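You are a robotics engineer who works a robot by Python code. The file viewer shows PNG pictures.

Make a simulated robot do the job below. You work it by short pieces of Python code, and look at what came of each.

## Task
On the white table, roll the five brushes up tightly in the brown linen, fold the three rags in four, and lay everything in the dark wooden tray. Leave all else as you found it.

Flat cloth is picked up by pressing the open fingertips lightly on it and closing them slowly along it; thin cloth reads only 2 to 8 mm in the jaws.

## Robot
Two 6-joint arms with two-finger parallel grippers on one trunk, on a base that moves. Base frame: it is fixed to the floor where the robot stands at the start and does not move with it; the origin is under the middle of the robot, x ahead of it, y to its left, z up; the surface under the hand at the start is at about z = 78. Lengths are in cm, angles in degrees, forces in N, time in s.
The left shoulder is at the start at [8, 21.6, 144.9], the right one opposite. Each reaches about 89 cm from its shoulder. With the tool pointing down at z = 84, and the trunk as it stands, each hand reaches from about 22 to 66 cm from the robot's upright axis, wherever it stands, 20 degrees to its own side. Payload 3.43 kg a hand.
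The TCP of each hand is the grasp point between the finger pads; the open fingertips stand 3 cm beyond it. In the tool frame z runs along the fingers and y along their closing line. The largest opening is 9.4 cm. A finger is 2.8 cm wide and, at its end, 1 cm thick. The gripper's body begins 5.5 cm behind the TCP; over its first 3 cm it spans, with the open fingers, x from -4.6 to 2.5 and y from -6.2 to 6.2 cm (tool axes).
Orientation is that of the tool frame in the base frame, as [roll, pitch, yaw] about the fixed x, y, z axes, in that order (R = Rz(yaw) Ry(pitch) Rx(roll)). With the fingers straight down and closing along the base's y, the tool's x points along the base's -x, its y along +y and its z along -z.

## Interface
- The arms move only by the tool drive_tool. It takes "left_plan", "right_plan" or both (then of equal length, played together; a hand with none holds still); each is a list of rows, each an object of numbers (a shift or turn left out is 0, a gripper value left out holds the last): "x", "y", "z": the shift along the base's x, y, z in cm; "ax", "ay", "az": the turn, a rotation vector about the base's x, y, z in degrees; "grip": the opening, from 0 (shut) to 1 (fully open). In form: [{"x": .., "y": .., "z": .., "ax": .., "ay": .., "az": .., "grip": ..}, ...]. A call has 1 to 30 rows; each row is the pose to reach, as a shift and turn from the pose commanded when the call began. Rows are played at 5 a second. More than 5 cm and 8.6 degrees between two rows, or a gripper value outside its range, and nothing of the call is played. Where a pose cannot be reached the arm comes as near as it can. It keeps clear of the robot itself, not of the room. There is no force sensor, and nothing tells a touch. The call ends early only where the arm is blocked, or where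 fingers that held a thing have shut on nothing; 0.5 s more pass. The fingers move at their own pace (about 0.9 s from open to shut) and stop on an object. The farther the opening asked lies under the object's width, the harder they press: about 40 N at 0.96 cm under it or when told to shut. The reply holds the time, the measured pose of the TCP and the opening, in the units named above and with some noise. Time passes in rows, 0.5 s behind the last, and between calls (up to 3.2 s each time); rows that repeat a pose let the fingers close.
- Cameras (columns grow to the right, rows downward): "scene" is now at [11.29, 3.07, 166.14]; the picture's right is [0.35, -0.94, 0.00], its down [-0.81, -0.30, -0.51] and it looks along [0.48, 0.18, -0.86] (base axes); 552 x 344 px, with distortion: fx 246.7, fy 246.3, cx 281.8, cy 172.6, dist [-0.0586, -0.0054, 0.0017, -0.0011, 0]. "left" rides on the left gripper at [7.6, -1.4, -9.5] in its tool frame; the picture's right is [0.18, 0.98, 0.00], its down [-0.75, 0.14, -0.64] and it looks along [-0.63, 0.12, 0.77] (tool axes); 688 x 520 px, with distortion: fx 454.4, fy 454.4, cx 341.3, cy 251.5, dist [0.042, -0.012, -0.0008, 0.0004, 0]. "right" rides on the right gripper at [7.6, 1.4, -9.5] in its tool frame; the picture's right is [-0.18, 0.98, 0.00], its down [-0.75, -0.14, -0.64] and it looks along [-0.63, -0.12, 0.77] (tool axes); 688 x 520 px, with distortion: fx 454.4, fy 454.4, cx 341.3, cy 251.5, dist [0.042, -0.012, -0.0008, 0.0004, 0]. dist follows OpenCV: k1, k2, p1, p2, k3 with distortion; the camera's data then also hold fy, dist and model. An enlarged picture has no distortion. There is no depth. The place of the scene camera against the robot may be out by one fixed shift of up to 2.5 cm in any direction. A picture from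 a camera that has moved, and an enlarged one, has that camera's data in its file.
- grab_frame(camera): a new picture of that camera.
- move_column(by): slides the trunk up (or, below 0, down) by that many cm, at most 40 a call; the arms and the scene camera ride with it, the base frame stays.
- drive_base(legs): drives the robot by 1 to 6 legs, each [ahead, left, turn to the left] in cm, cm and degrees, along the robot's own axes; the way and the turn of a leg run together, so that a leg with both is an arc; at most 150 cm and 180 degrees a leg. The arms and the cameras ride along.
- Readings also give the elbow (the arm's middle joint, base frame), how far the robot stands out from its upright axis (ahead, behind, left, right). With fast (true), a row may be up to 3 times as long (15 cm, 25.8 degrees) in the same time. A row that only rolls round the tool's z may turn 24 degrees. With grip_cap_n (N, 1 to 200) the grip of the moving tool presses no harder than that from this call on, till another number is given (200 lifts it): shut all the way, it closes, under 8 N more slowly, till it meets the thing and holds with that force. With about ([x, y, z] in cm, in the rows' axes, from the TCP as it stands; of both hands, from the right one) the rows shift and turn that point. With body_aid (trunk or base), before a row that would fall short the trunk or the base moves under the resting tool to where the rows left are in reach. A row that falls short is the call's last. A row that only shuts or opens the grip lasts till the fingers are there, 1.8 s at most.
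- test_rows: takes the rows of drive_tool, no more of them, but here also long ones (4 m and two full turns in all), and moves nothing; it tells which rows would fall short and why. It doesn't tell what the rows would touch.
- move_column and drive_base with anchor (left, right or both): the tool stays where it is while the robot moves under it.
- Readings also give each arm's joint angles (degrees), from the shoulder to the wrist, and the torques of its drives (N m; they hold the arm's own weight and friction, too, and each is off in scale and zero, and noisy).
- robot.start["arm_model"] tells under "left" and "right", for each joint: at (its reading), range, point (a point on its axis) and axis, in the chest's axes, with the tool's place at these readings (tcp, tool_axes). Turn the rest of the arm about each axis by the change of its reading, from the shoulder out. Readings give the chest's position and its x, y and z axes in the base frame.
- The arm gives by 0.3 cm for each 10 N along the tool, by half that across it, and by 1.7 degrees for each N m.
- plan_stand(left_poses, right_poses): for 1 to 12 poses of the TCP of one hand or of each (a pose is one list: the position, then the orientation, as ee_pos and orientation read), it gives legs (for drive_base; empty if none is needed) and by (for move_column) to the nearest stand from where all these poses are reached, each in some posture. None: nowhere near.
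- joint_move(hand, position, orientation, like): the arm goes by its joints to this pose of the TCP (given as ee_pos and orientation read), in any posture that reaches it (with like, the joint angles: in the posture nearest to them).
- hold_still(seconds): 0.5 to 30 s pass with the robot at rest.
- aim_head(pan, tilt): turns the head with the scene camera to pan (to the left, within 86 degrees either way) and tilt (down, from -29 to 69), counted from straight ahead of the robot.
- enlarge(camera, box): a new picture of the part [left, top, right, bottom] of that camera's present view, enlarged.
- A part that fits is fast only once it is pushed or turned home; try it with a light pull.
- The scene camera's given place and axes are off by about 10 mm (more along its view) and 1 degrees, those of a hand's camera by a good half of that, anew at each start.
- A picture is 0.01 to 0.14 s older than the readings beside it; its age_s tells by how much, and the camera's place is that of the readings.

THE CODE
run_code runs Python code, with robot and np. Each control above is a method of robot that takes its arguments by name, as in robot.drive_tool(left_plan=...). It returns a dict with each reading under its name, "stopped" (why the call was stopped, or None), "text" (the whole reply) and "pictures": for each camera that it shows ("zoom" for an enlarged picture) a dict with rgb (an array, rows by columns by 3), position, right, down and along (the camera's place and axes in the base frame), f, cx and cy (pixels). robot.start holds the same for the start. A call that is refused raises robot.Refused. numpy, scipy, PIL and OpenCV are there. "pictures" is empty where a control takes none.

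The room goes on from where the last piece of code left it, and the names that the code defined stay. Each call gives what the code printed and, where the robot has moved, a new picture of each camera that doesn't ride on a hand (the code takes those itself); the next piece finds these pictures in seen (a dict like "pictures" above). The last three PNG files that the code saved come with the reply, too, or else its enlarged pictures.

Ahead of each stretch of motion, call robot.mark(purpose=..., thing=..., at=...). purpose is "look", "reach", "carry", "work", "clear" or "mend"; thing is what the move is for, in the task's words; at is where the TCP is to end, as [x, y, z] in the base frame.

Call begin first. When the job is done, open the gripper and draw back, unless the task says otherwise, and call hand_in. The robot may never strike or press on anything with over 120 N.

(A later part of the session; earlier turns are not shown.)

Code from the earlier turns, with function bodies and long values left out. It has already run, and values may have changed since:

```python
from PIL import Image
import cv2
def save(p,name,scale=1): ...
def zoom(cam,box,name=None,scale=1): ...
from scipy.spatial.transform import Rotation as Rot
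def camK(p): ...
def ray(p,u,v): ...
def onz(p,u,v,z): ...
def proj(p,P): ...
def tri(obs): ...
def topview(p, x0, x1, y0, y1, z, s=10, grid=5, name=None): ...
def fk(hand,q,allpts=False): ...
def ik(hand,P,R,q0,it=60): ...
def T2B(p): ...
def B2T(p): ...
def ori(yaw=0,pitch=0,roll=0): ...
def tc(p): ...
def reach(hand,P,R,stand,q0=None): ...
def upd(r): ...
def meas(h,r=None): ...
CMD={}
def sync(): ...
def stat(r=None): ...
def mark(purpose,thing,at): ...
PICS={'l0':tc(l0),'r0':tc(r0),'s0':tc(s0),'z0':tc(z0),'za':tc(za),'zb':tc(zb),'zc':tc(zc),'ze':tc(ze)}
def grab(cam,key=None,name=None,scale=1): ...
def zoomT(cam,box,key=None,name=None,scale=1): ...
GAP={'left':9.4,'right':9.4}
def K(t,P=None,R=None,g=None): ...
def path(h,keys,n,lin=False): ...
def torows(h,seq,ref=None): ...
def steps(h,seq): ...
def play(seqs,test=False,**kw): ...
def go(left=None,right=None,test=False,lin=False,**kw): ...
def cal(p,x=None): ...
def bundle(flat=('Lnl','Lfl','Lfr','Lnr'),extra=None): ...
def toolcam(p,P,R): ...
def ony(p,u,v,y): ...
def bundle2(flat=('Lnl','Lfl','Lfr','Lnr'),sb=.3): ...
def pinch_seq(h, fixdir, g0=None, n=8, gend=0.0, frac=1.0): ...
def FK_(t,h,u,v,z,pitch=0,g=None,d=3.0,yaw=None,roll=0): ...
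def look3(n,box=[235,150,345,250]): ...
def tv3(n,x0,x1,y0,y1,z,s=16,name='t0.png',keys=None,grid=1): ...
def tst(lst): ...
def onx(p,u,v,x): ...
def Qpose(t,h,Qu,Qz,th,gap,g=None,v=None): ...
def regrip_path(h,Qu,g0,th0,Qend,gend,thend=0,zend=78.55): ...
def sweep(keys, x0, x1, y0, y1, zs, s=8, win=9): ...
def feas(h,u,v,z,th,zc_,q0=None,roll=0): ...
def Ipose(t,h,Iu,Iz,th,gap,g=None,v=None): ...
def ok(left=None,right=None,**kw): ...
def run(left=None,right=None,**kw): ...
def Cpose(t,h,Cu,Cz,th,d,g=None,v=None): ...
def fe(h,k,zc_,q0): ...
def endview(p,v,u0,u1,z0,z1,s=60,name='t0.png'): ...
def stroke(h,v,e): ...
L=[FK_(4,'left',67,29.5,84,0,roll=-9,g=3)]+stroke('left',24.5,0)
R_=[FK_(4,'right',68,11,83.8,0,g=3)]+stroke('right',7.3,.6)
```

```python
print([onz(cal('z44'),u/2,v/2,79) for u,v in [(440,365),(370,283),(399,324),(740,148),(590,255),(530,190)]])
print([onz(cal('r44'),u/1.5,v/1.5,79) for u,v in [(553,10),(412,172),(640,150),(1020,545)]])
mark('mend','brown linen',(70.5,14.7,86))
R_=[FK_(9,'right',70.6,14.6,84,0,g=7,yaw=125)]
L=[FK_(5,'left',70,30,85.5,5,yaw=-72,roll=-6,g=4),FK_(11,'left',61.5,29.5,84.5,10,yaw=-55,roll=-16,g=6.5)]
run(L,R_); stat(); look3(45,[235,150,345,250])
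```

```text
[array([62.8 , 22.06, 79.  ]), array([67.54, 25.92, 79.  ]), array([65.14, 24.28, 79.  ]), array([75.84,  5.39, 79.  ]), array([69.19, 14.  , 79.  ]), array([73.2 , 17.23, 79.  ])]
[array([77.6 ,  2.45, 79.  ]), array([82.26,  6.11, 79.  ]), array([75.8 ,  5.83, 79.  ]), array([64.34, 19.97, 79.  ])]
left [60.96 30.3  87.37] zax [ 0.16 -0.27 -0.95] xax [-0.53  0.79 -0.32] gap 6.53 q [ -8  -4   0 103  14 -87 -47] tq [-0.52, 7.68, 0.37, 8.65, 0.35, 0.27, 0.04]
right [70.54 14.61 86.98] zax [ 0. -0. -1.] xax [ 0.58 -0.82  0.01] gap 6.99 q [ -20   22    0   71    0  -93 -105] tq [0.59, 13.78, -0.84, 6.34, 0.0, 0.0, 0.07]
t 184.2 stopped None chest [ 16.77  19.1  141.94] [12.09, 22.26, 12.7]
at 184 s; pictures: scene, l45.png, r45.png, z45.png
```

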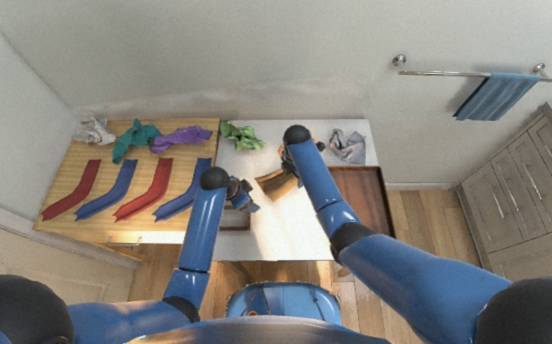

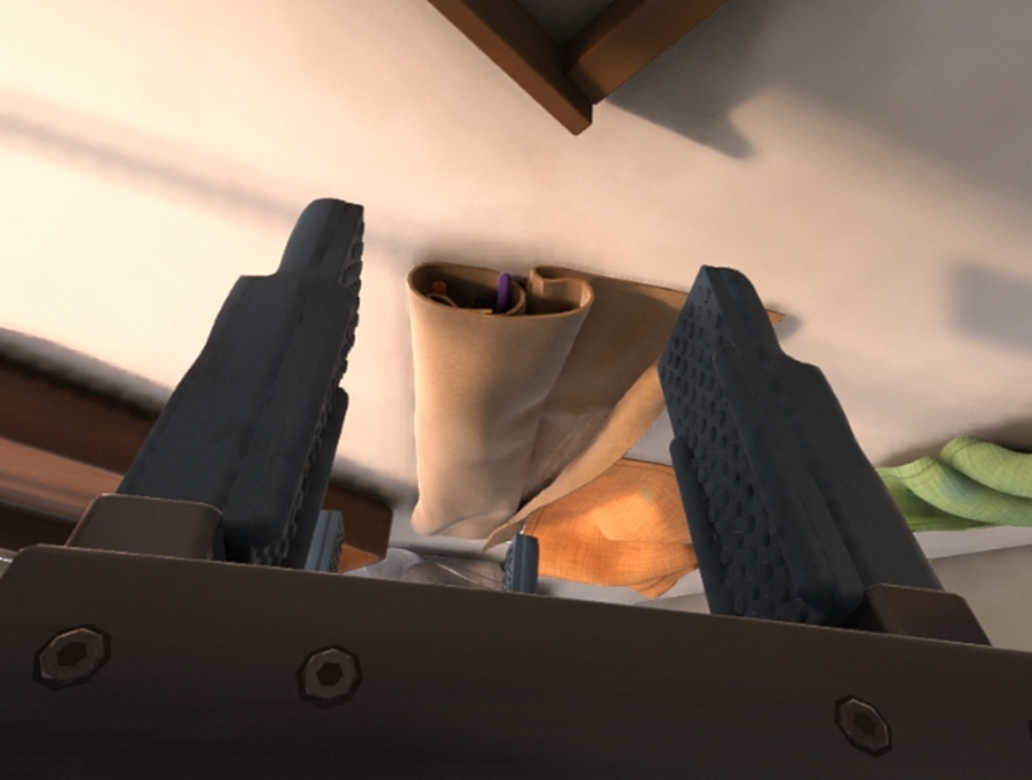

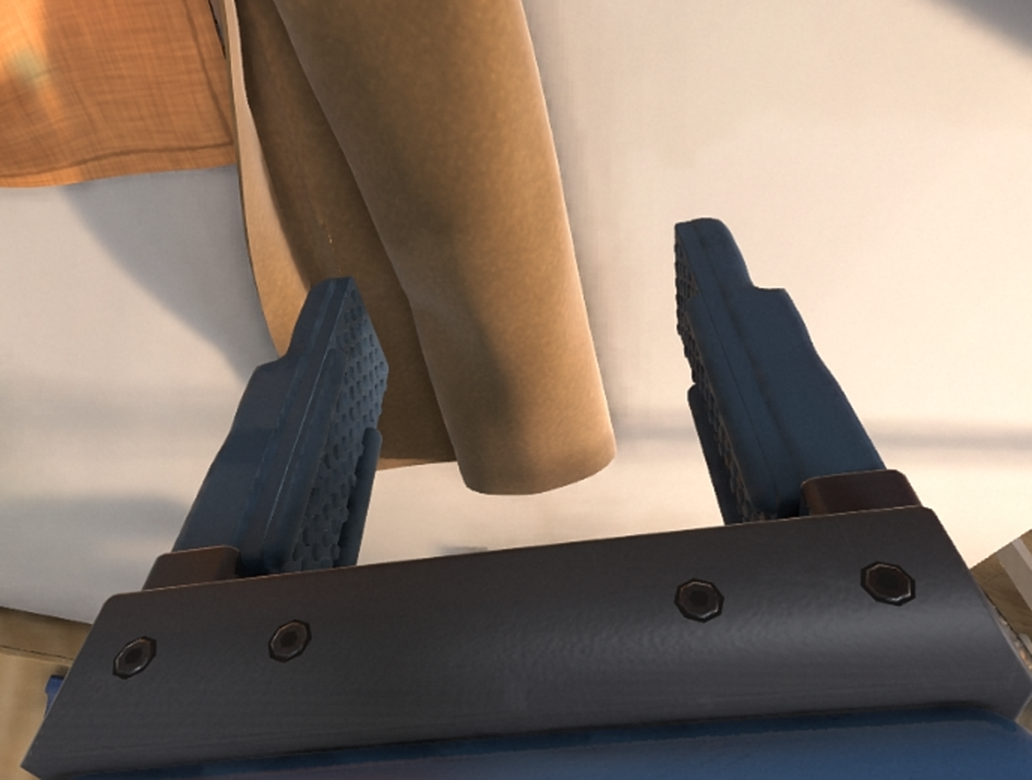

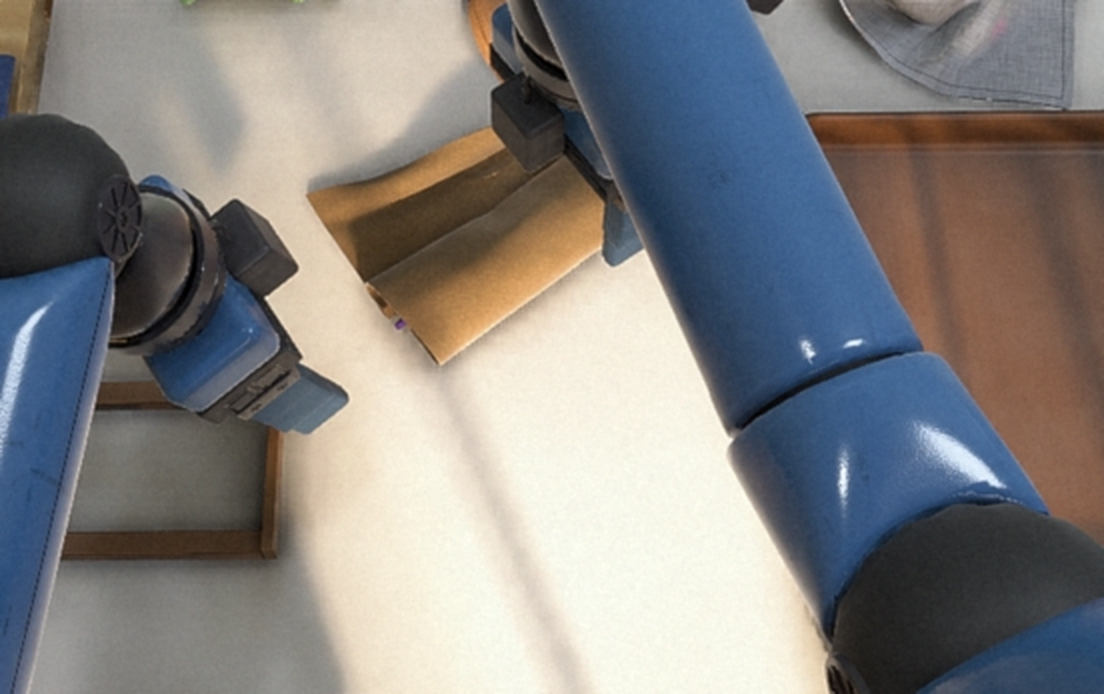

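```python
def rotcam(p,deg):
    R=Rot.from_euler('z',-deg,degrees=True).as_matrix(); q=dict(p)
    for k in ['position','right','down','along']: q[k]=R@p[k]
    return q
zoomT('left',[250,140,530,350],'lA')
endview(rotcam(cal('lA'),38),-21.6,61,76,77,83,s=70,name='t0.png')
ims=[topview(rotcam(cal(k),38),60,78,-48,-19,79.2,s=24,grid=1) for k in ['r45','z44']]
Image.fromarray(np.vstack(ims)).save('t1.png')
```

```text
at 184 s; pictures: t0.png, t1.png
```

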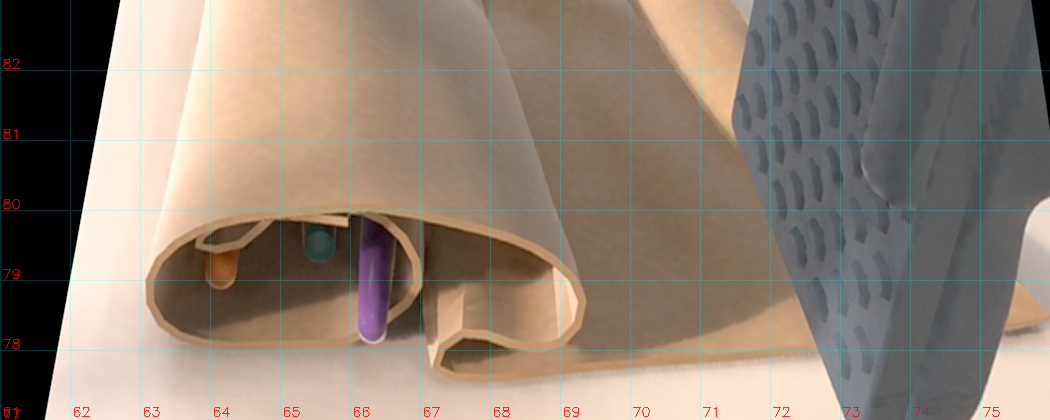

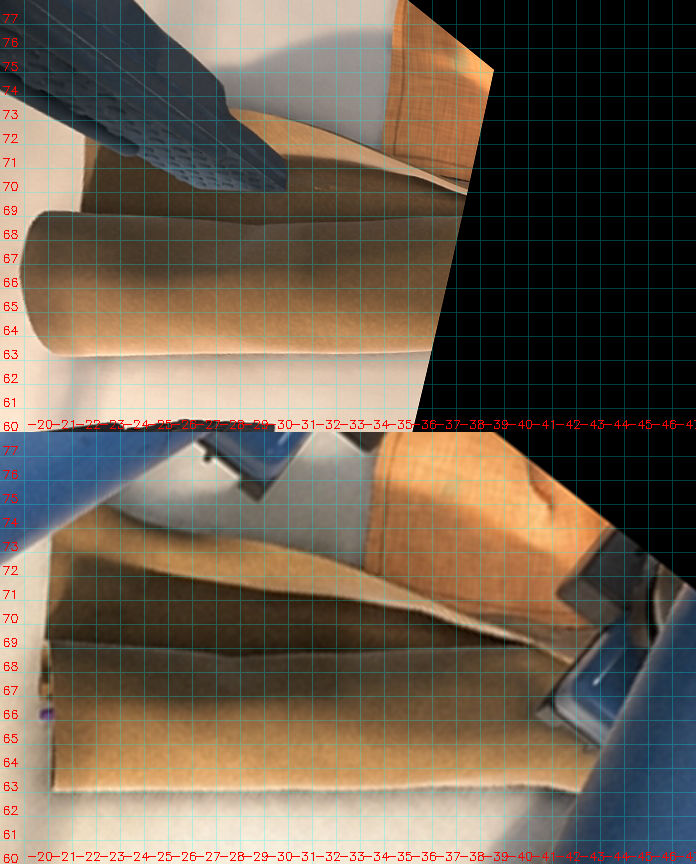

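```python
def rotk(k,deg):
    R=Rot.from_euler('z',deg,degrees=True).as_matrix()
    return K(k['t'],None if k['P'] is None else R@k['P'],None if k['R'] is None else R@k['R'],k['g'])
b0=-35.0
R_=[FK_(3,'right',65.05,b0,81.6,3,g=5.1),FK_(7,'right',65.05,b0,78.3,4)]
gs=[4.6,4.1,3.6,3.1,2.6]; gp=5.1
for i,g in enumerate(gs):
    gm=(g+gp)/2; gp=g; R_.append(FK_(8+i,'right',67.55-gm/2,b0,78.28,4,g=g))
R_.append(FK_(13,'right',66.15,b0,78.25,4)); R_.append(K(14,g=1.6))
R_=[rotk(k,38) for k in R_]
mark('reach','brown linen',R_[-2]['P'])
run(None,R_,grip_cap_n=25); stat(); look3(46,[235,150,345,250])
```

```text
!! clock: 187.3
left_ee_pos: [52.8, 42.75, 87.46]
left_orientation: [-179.2, 18.5, 136.3]
left_finger_gap: 6.53
left_joint angles: [-8.3, -3.8, 0.0, 102.7, 14.3, -87.1, -47.3]
left_joint torques: [-0.62, 7.6, 0.43, 8.68, 0.3, 0.31, 0.01]
left_elbow: [16.6, 45.2, 105.6]
right_ee_pos: [69.06, 28.66, 82.26]
right_orientation: [-175.5, -0.1, -39.6]
right_finger_gap: 2.94
right_joint angles: [-16.9, 25.7, 0.0, 55.9, 1.6, -77.5, -111.2]
right_joint torques: [-0.45, 6.01, -0.9, 0.18, 0.08, 0.15, 0.07]
right_elbow: [41.3, 12.3, 110.9]
right joints allow a turn about the tool's z of: [280.0, -60.0]
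trunk travel left (down, up): [-75.1, 8.9]
robot x, y, heading: [12.09, 22.26, 12.7]
stands out: [62.0, 41.0, 38.0, 34.0]
chest position: [11.95, 22.22, 141.95]
chest axes: [[0.976, 0.2176, 0.0023], [-0.2176, 0.976, 0.0], [-0.0022, -0.0005, 1.0]]
head pan, tilt: [-0.1, 60.0]
EXC stopped
left [60.8  30.31 87.46] zax [ 0.16 -0.27 -0.95] xax [-0.53  0.79 -0.32] gap 6.53 q [ -8  -4   0 103  14 -87 -47] tq [-0.62, 7.6, 0.43, 8.68, 0.3, 0.31, 0.01]
right [73.63 13.03 82.26] zax [ 0.06  0.05 -1.  ] xax [ 0.61 -0.79  0.  ] gap 2.94 q [ -17   26    0   56    2  -78 -111] tq [-0.45, 6.01, -0.9, 0.18, 0.08, 0.15, 0.07]
t 187.3 stopped None chest [ 16.48  19.11 141.95] [12.09, 22.26, 12.7]
left [60.8  30.31 87.46] zax [ 0.16 -0.27 -0.95] xax [-0.53  0.79 -0.32] gap 6.53 q [ -8  -4   0 103  14 -87 -47] tq [-0.62, 7.6, 0.43, 8.68, 0.3, 0.31, 0.01]
right [73.63 13.03 82.26] zax [ 0.06  0.05 -1.  ] xax [ 0.61 -0.79  0.  ] gap 2.94 q [ -17   26    0   56    2  -78 -111] tq [-0.45, 6.01, -0.9, 0.18, 0.08, 0.15, 0.07]
t 187.3 stopped None chest [ 16.48  19.11 141.95] [12.09, 22.26, 12.7]
at 187 s; pictures: scene, l46.png, r46.png, z46.png
```

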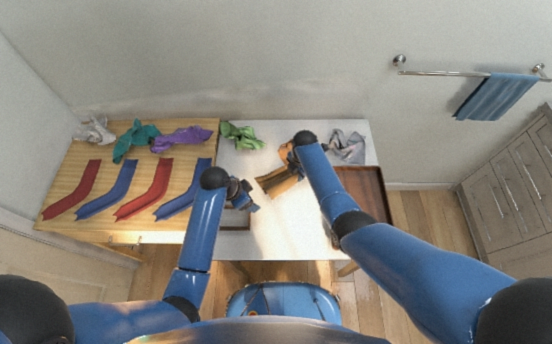

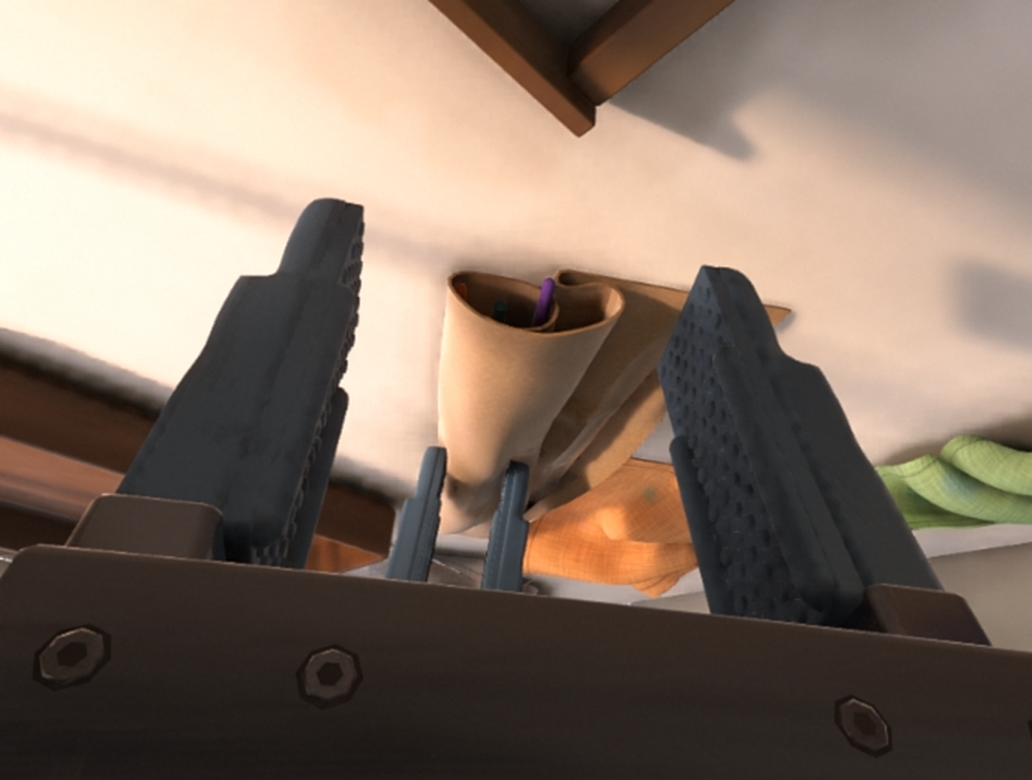

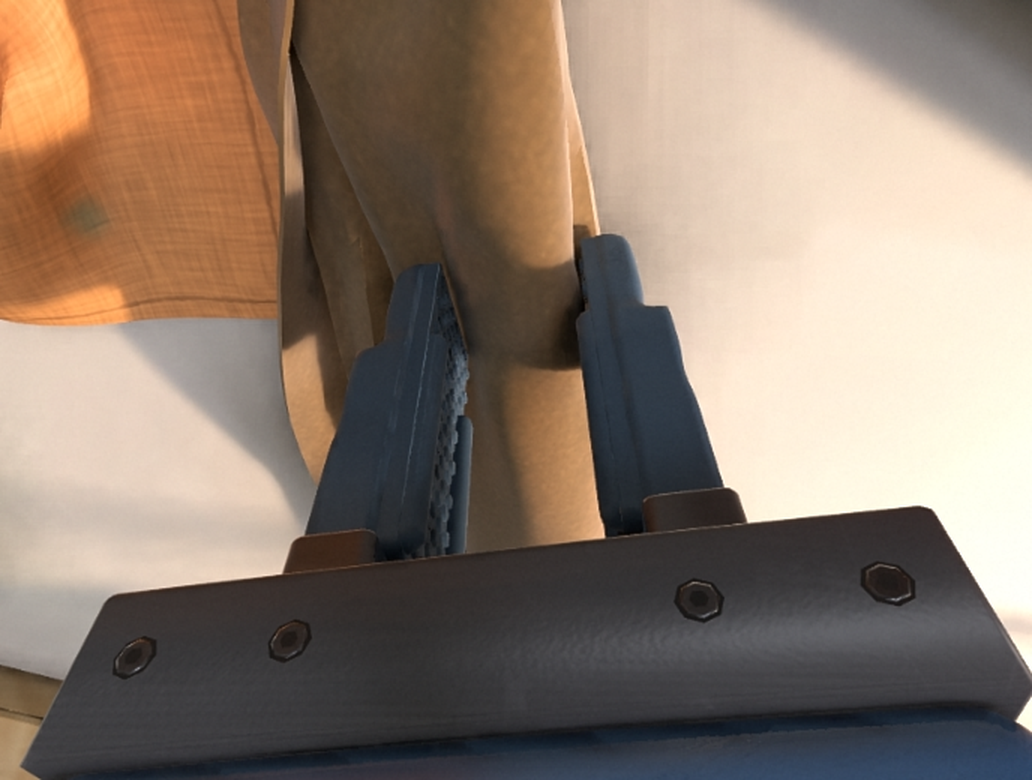

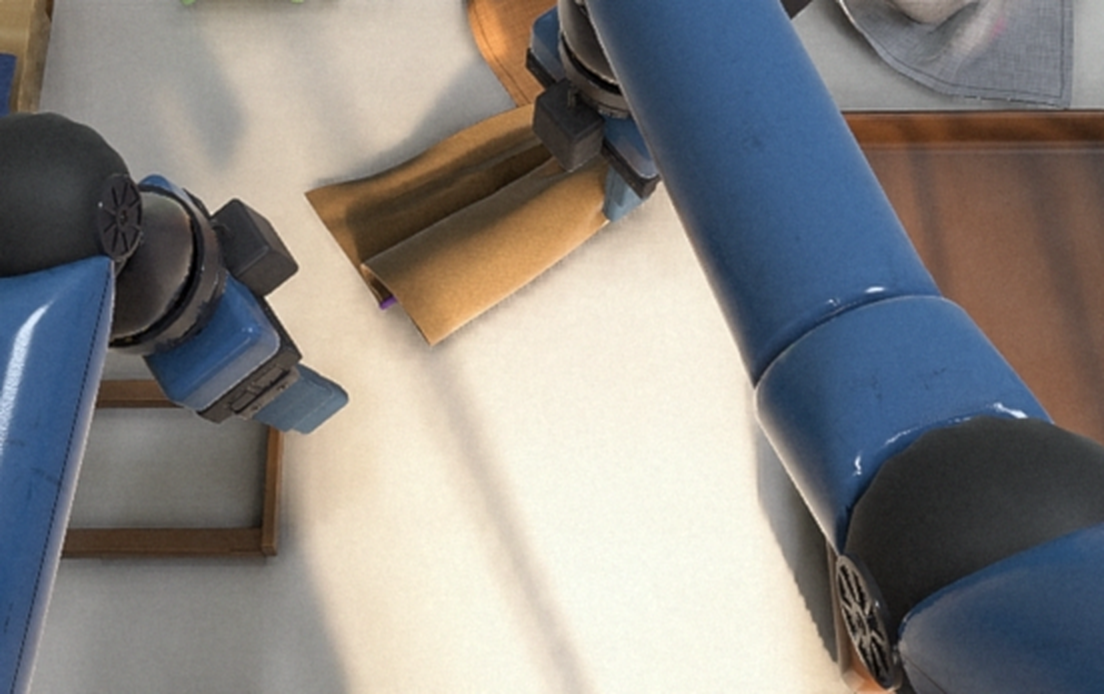

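```python
CMD['right']=(R_[-2]['P'],R_[-2]['R']); GAP['right']=1.6
R_=[FK_(1,'right',66.1,b0,79.3,4,g=3.6),FK_(2,'right',66.1,b0,80.3,3,g=5),FK_(4,'right',66.1,b0-1,83,0,g=7),FK_(10,'right',66,-48.5,85,0,roll=24,g=9)]
R_=[rotk(k,38) for k in R_]
mark('look','brushes',R_[-1]['P'])
if not ok(None,R_):
    for rl,bb in [(20,-46),(15,-45),(10,-44)]:
        R_[-1]=rotk(FK_(10,'right',65,bb,85.5,8,roll=rl,g=9),38)
        if ok(None,R_): print(rl,bb); break
run(None,R_); stat(); look3(47,[235,150,345,250])
```

```text
right hand would fall short: row 8, 9, 10 (row 8: the arm is stretched; short by 0.4 cm and 1.0 degrees; the last pose is in reach with the trunk moved by -10.0 cm; with body_aid the robot looks for a place from which the rows are in reach)
20 -46
left [61.01 30.3  87.36] zax [ 0.16 -0.27 -0.95] xax [-0.53  0.79 -0.32] gap 6.53 q [ -8  -4   0 103  14 -87 -47] tq [-0.59, 7.92, 0.18, 8.76, 0.31, 0.24, 0.05]
right [79.84  2.68 88.24] zax [-0.11  0.35 -0.93] xax [ 0.61 -0.71 -0.34] gap 8.96 q [   2   42    0   36   21  -86 -134] tq [0.12, 18.46, -0.93, 5.81, 0.4, -0.27, 0.08]
t 189.9 stopped None chest [ 16.84  19.11 141.93] [12.09, 22.26, 12.7]
at 190 s; pictures: scene, l47.png, r47.png, z47.png
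```

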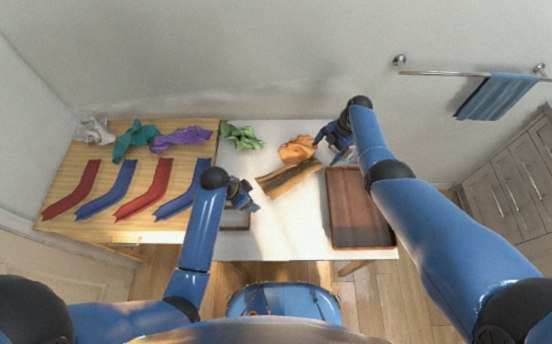

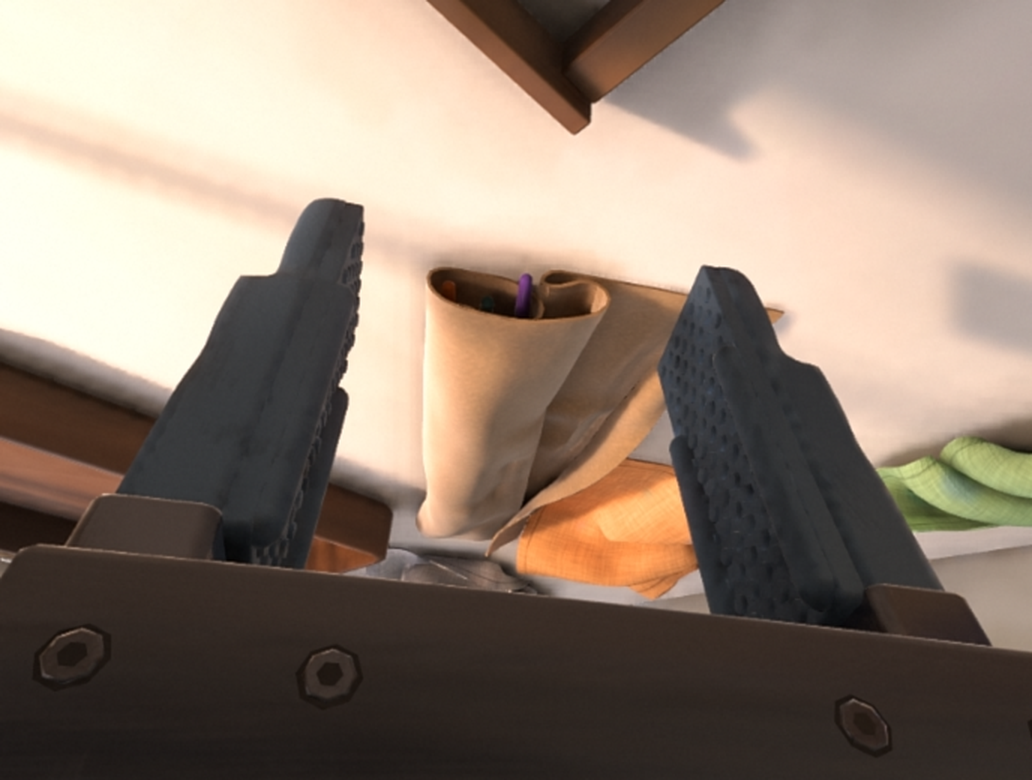

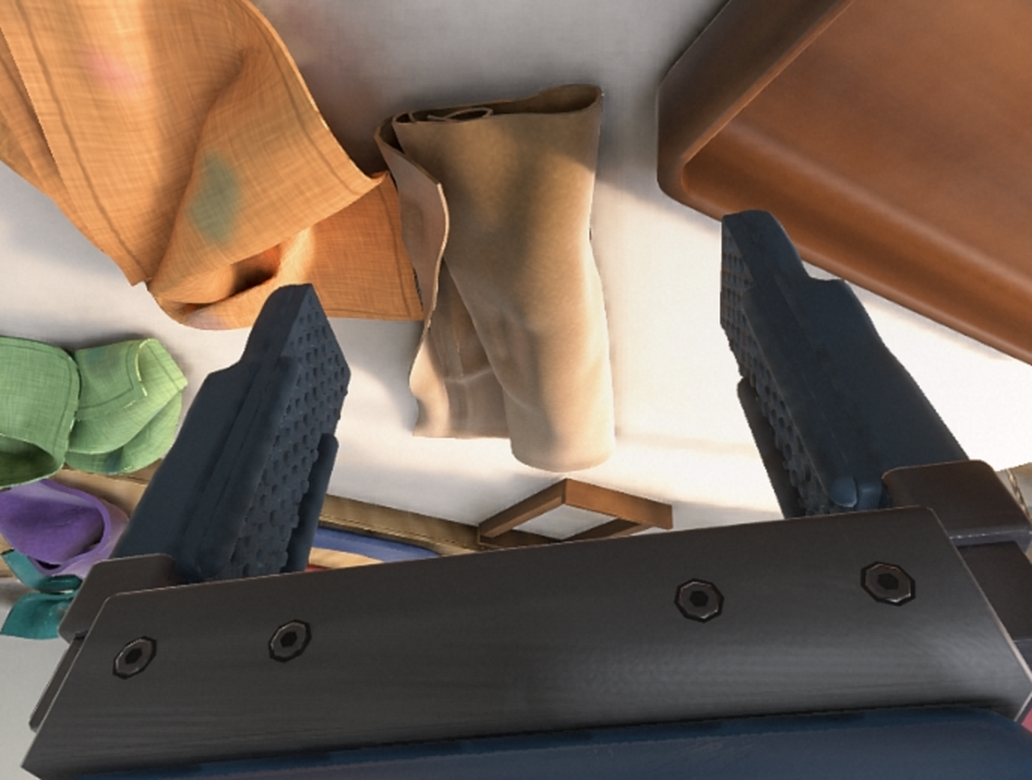

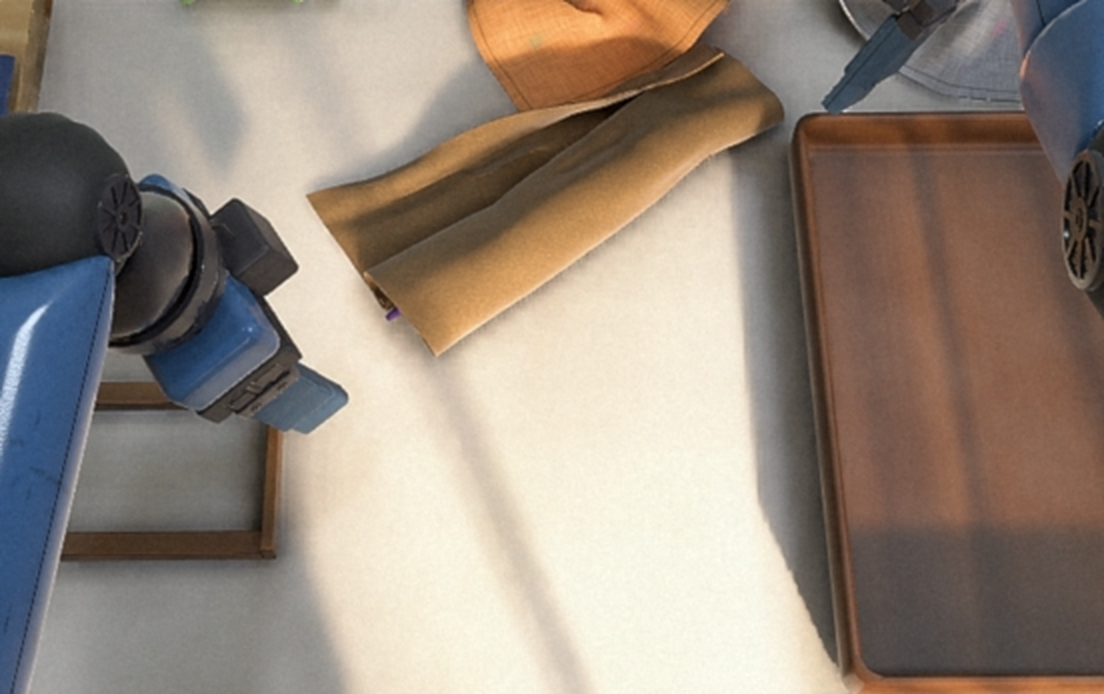

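```python
stat()
look3(48,[190,105,410,270])
```

```text
left [61.01 30.3  87.36] zax [ 0.16 -0.27 -0.95] xax [-0.53  0.79 -0.32] gap 6.53 q [ -8  -4   0 103  14 -87 -47] tq [-0.59, 7.92, 0.18, 8.76, 0.31, 0.24, 0.05]
right [79.84  2.68 88.24] zax [-0.11  0.35 -0.93] xax [ 0.61 -0.71 -0.34] gap 8.96 q [   2   42    0   36   21  -86 -134] tq [0.12, 18.46, -0.93, 5.81, 0.4, -0.27, 0.08]
t 189.9 stopped None chest [ 16.84  19.11 141.93] [12.09, 22.26, 12.7]
at 190 s; pictures: l48.png, r48.png, z48.png
```

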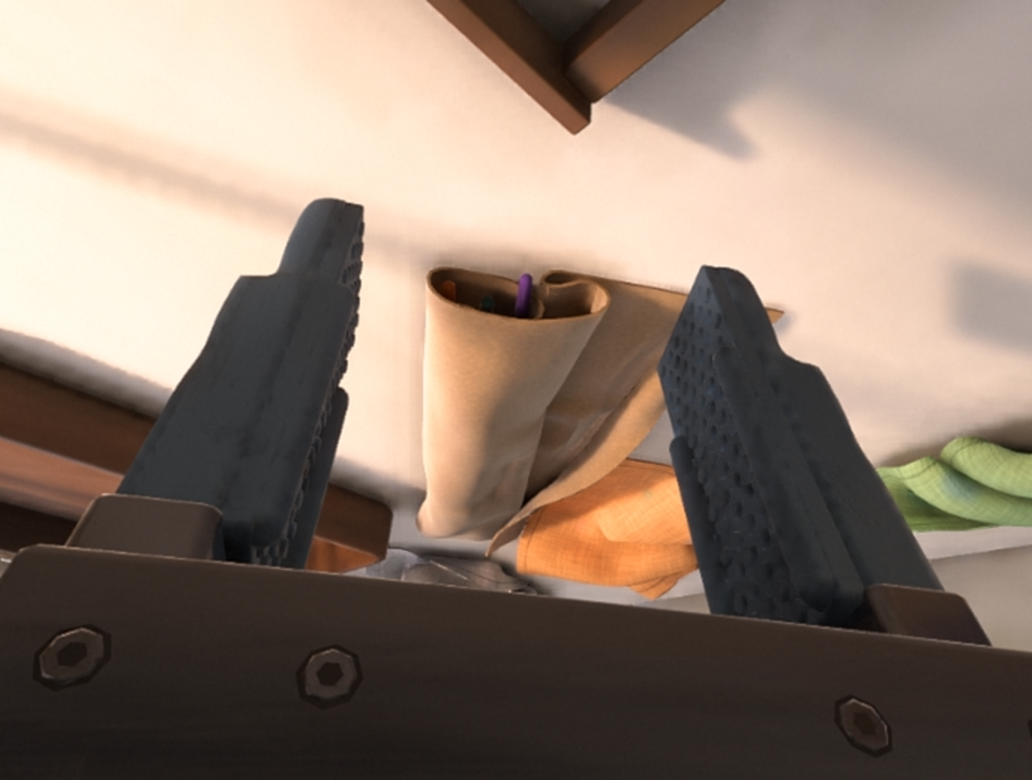

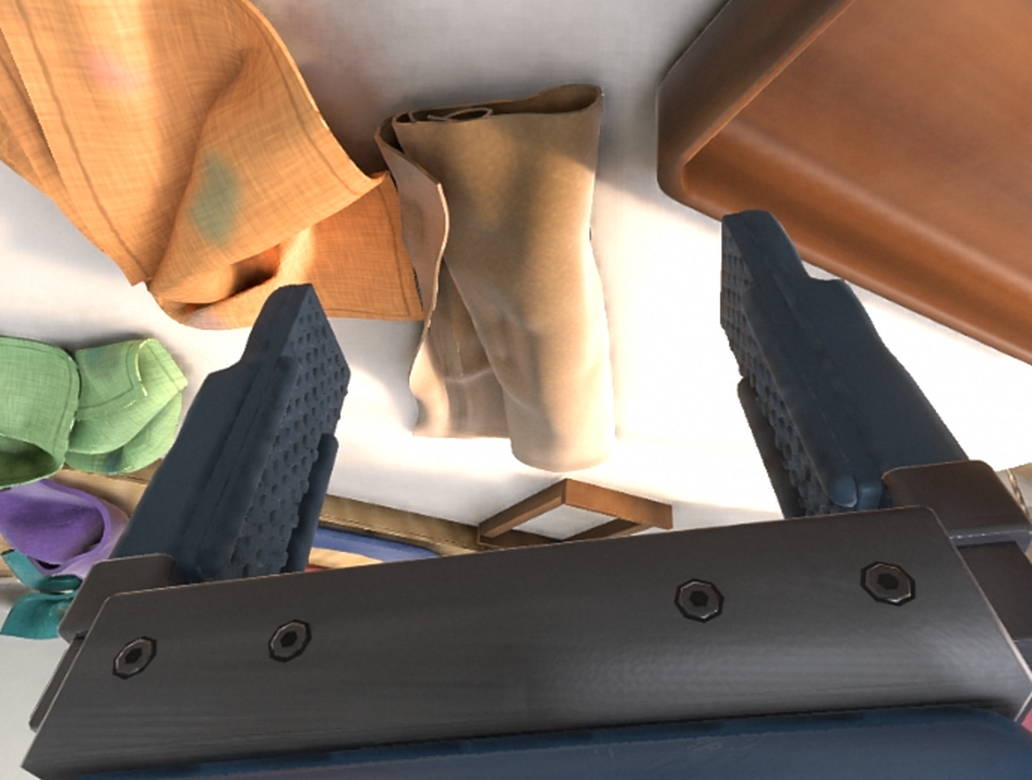

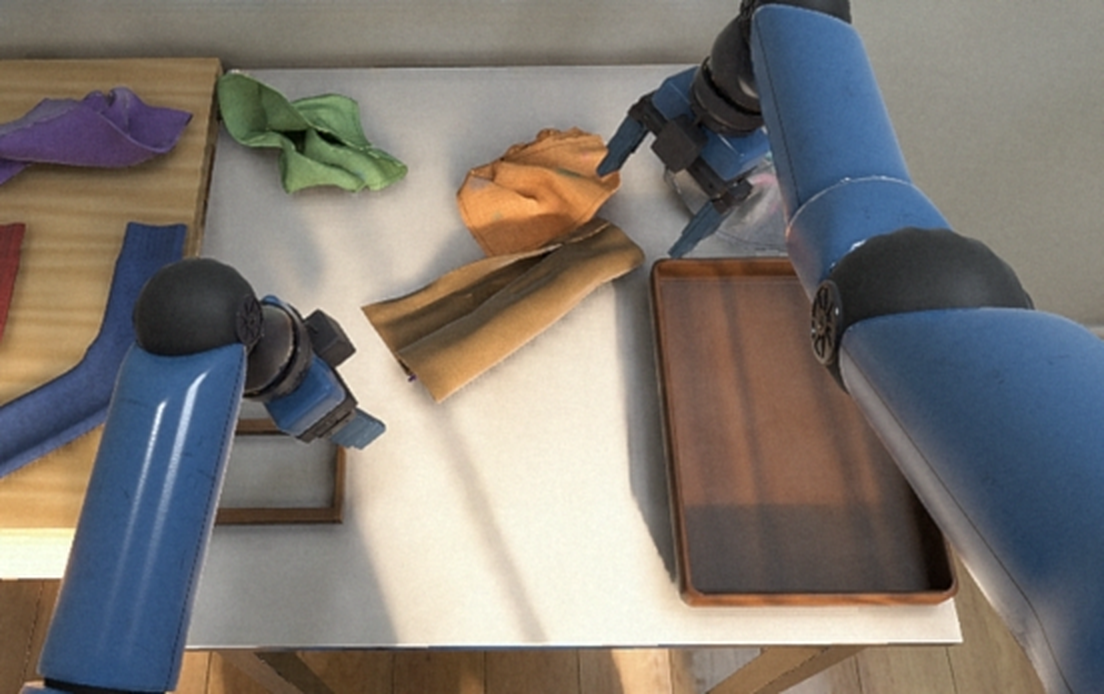

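```python
zoomT('right',[225,35,425,165],'re48','t0.png',1.5)
zoomT('left',[265,150,545,390],'le48','t1.png',1.5)
zoomT('scene',[255,150,330,210],'se48','t2.png',2)
print(list(PICS.keys())[-12:])
```

```text
['l46', 'r46', 'z46', 'l47', 'r47', 'z47', 'l48', 'r48', 'z48', 're48', 'le48', 'se48']
at 190 s; pictures: t0.png, t1.png, t2.png
```

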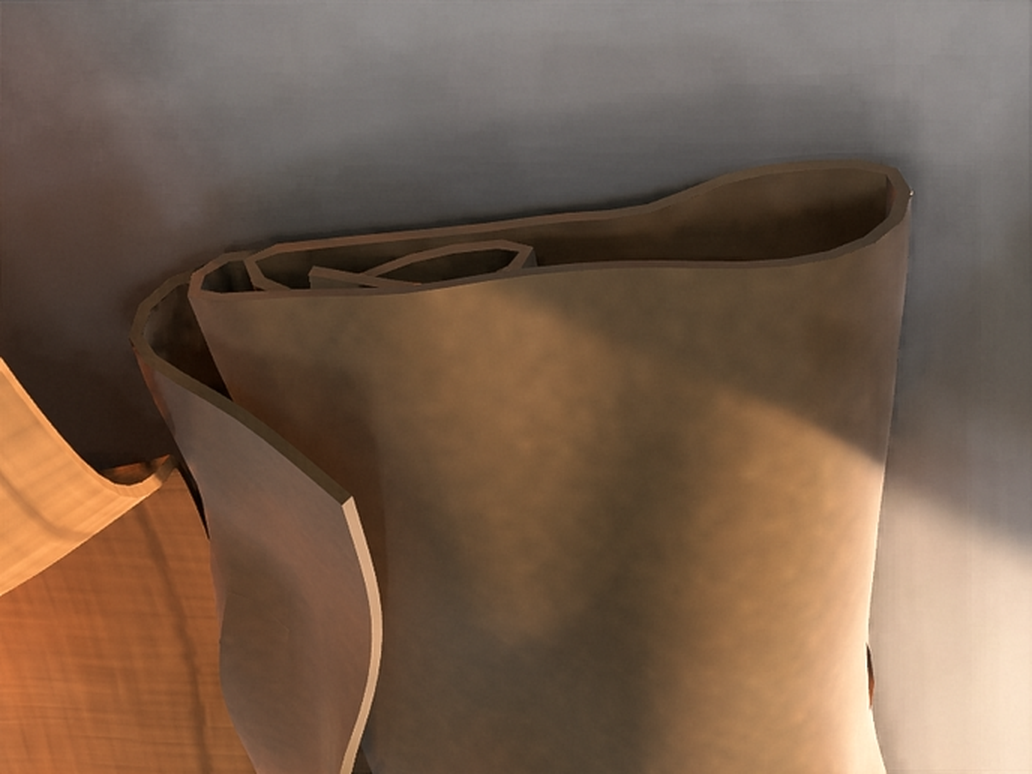

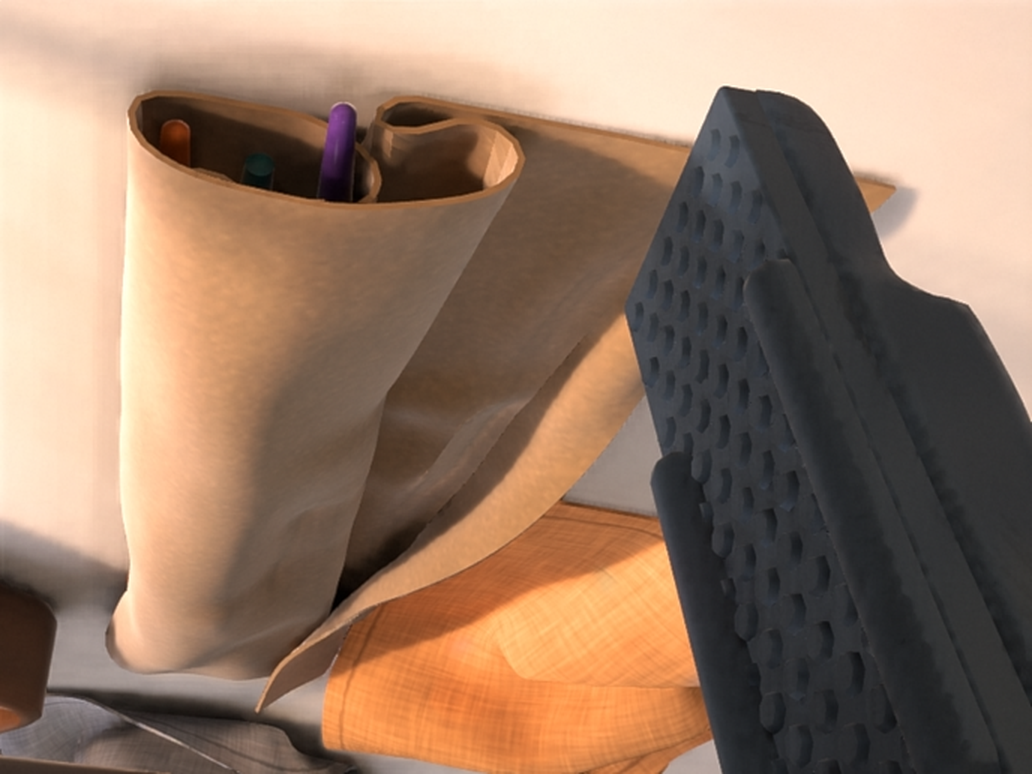

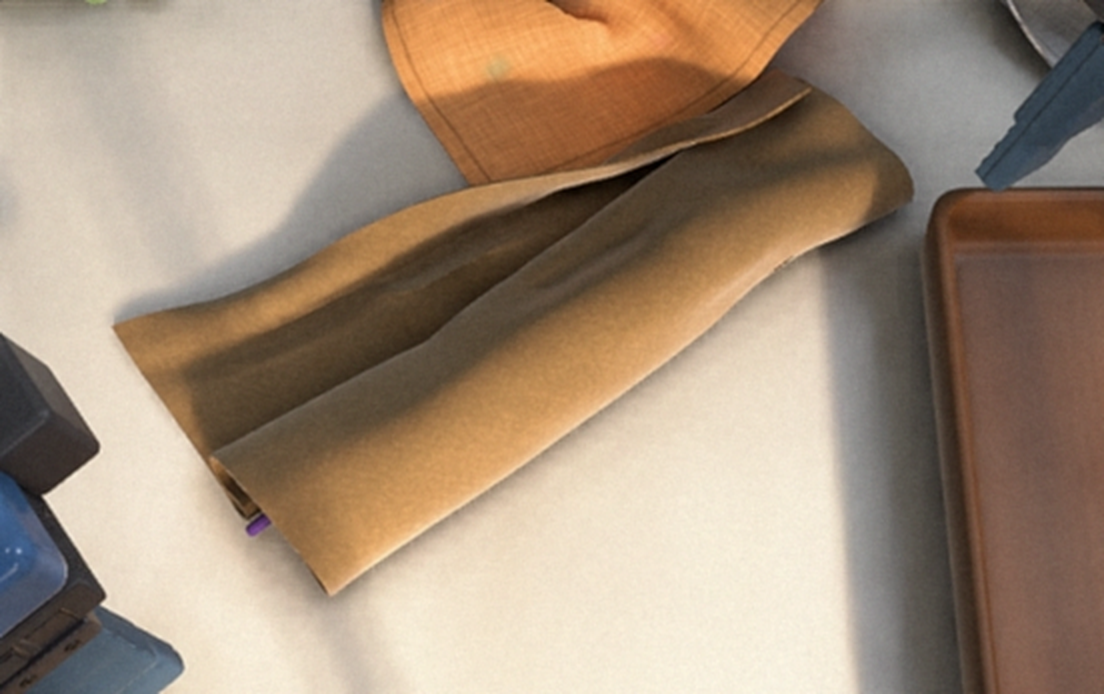

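```python
zoomT('right',[350,110,440,200],'rb48','t0.png',1.5)
zoomT('scene',[295,160,325,185],'sb48','t1.png',1.5)
```

```text
at 190 s; pictures: t0.png, t1.png
```

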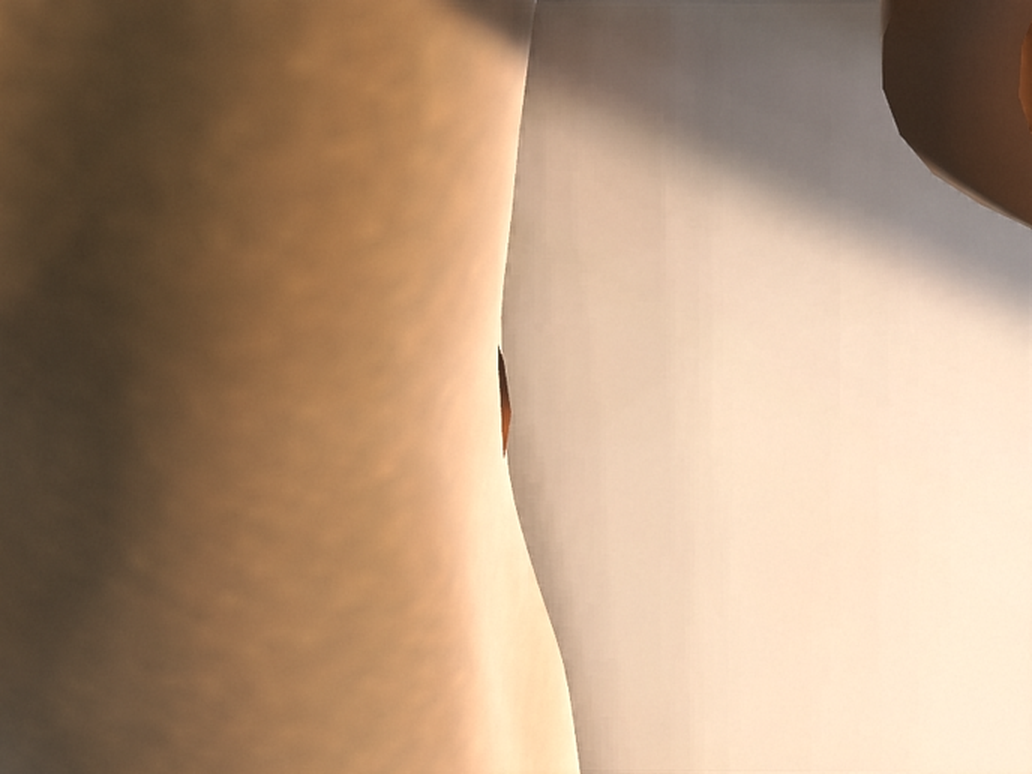

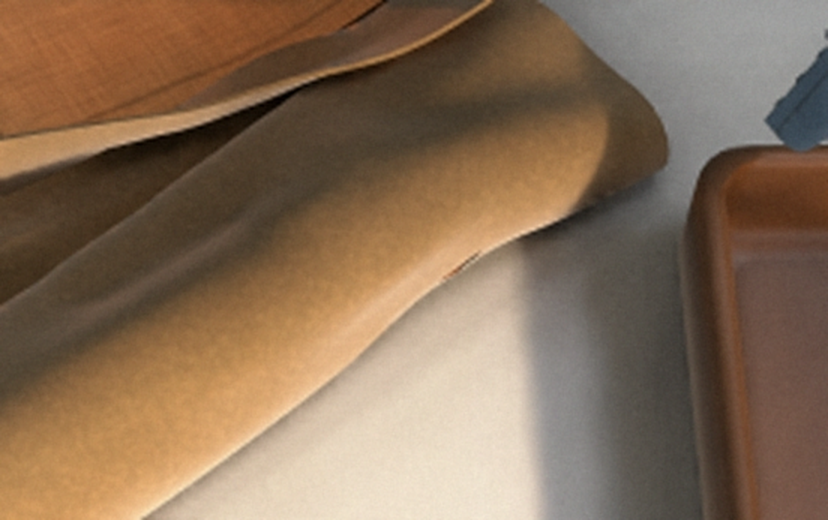

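```python
ims=[topview(rotcam(cal(k),38),60,79,-50,-17,79.3,s=24,grid=1) for k in ['z48','se48']]
Image.fromarray(np.vstack(ims)).save('t0.png')
endview(rotcam(cal('le48'),38),-21.3,61,78,77,83,s=60,name='t1.png')
endview(rotcam(cal('re48'),38),-46.2,61,78,77,83,s=60,name='t2.png')
```

```text
at 190 s; pictures: t0.png, t1.png, t2.png
```

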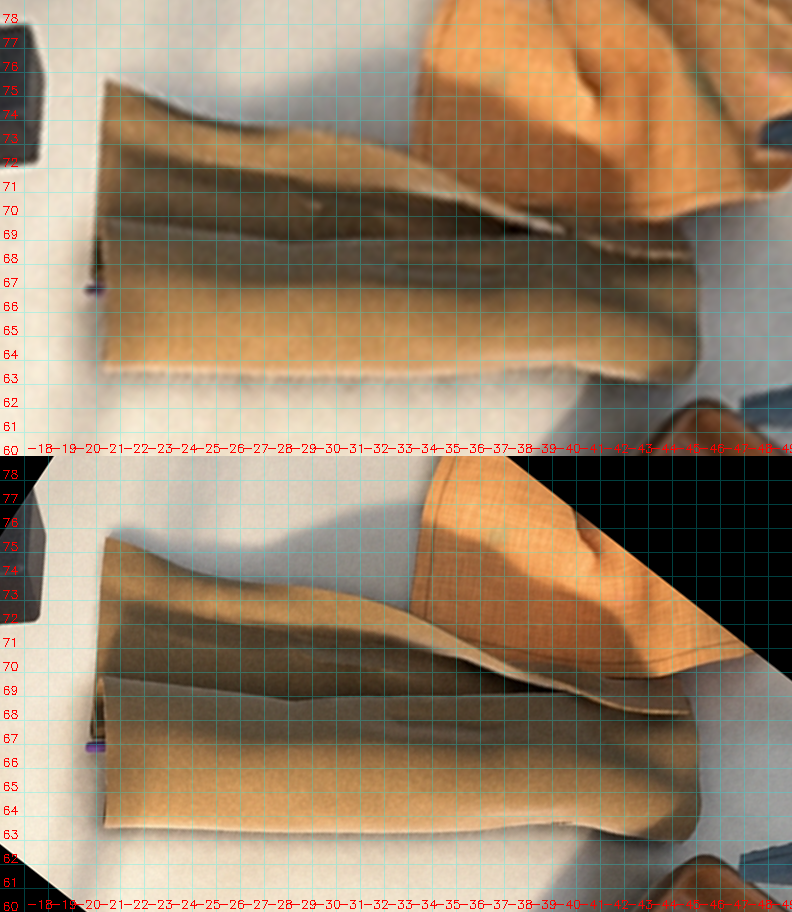

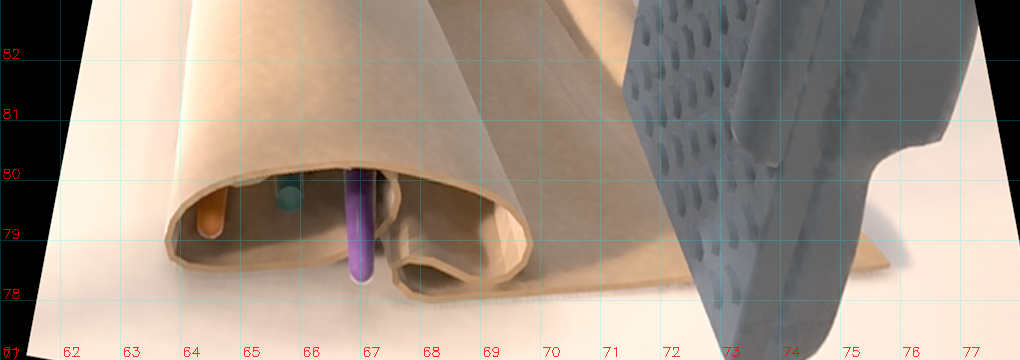

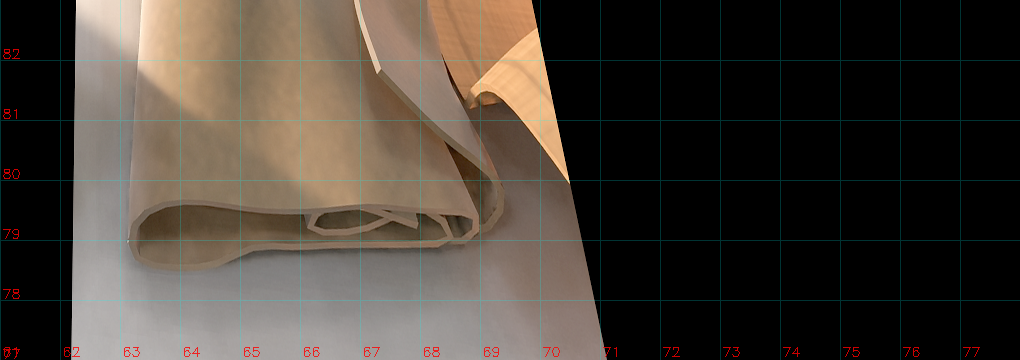

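```python
se=rotcam(cal('se48'),38); rr=rotcam(cal('r48'),38); ll=rotcam(cal('le48'),38)
print(PICS['se48']['rgb'].shape,PICS['le48']['rgb'].shape)
Er=np.array([(441,184),(447,210),(446,235),(440,262),(437,300),(428,328),(415,365),(409,390),(418,410),(415,435)])/1.5
Es=np.array([(810,88),(780,112),(740,128),(680,148),(630,168),(580,176),(520,180),(470,186),(420,203),(360,230),(300,262),(240,292),(180,310),(115,327)])/2
El=np.array([(260,712),(285,685),(340,630),(400,590),(480,560),(540,520),(590,465),(640,400)])/1.5
def dcurve(p,C):
    A=C[:-1];B=C[1:];t=np.clip(((p-A)*(B-A)).sum(1)/((B-A)**2).sum(1),0,1); return np.linalg.norm(A+t[:,None]*(B-A)-p,axis=1).min()
for e in Es:
    zs=np.arange(78,85,.05); Ps=np.array([onz(se,e[0],e[1],z) for z in zs])
    d=[dcurve(q,Er) for q in proj(rr,Ps)]; d2=[dcurve(q,El) for q in proj(ll,Ps)]
    i=np.argmin(d); j=np.argmin(d2); print(Ps[i],round(d[i],1),'|',Ps[j],round(d2[j],1))
print([k for k in PICS.keys()])
```

```text
(347, 552, 3) (516, 688, 3)
[ 67.64 -44.89  80.9 ] 0.1 | [ 67.67 -44.91  80.85] 1.6
[ 68.06 -44.07  79.65] 0.7 | [ 67.41 -43.29  81.25] 6.5
[ 68.32 -42.46  79.9 ] 0.1 | [ 67.52 -41.53  81.85] 1.7
[ 69.08 -40.45  79.65] 0.3 | [ 68.43 -39.76  81.2 ] 0.1
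[ 69.67 -38.76  79.3 ] 0.0 | [ 68.97 -38.06  80.95] 0.1
[ 70.35 -37.1   79.6 ] 0.2 | [ 70.02 -36.8   80.35] 0.1
[ 71.3  -35.26  80.  ] 0.1 | [ 71.25 -35.22  80.1 ] 0.3
[ 72.06 -33.71  80.2 ] 0.1 | [ 72.18 -33.81  79.95] 0.1
[ 72.72 -32.1   79.9 ] 0.2 | [ 72.67 -32.06  80.  ] 0.0
[ 73.51 -30.14  79.1 ] 0.2 | [ 73.34 -30.03  79.45] 0.0
[ 74.29 -28.14  78.  ] 0.2 | [ 73.7  -27.77  79.25] 2.3
[ 74.52 -25.8   78.2 ] 0.3 | [ 73.21 -25.07  80.95] 18.7
[ 75.23 -23.83  78.15] 0.0 | [ 73.1  -22.76  82.55] 52.1
[ 76.1  -21.76  78.05] 1.7 | [ 73.11 -20.45  84.1 ] 99.7
['l0', 'r0', 's0', 'z0', 'za', 'zb', 'zc', 'ze', 's1', 'z1', 'l1', 'r1', 'l2', 'r2', 'z2', 'fl', 'fr1', 'fr2', 'l3', 'l4', 'l5', 'r5', 'z5', 'l6', 'r6', 'l7', 'r7', 'z7', 'l8', 'r8', 'z8', 'l9', 'r9', 'z9', 'l10', 'z10', 'l11', 'r11', 'z11', 'l12', 'r12', 'z12', 'l13', 'r13', 'l14', 'r14', 'z14', 'l15', 'r15', 'z15', 'l16', 'r16', 'z16', 'l17', 'r17', 'z17', 'l18', 'r18', 'z18', 'l19', 'r19', 'z19', 'l20', 'r20', 'z20', 'zA', 'zB', 'l21', 'r21', 'z21', 'l22', 'r22', 'z22', 'l23', 'r23', 'z23', 'l24', 'r24', 'z24', 'l25', 'r25', 'z25', 'l26', 'r26', 'z26', 'l27', 'r27', 'z27', 'l28', 'r28', 'z28', 'l29', 'r29', 'z29', 'l30', 'r30', 'z30', 'l31', 'r31', 'z31', 'lA', 'l32', 'r32', 'z32', 'l33', 'r33', 'z33', 'l34', 'r34', 'z34', 'l35', 'r35', 'z35', 'l36', 'r36', 'z36', 'l37', 'r37', 'z37', 'l38', 'r38', 'z38', 'l39', 'r39', 'z39', 'l40', 'r40', 'l41', 'l42', 'r42', 'z42', 'l43', 'r43', 'z43', 'l44', 'r44', 'z44', 'l45', 'r45', 'z45', 'l46', 'r46', 'z46', 'l47', 'r47', 'z47', 'l48', 'r48', 'z48', 're48', 'le48', 'se48', 'rb48', 'sb48']
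at 190 s; pictures: none, as the robot has not moved
```

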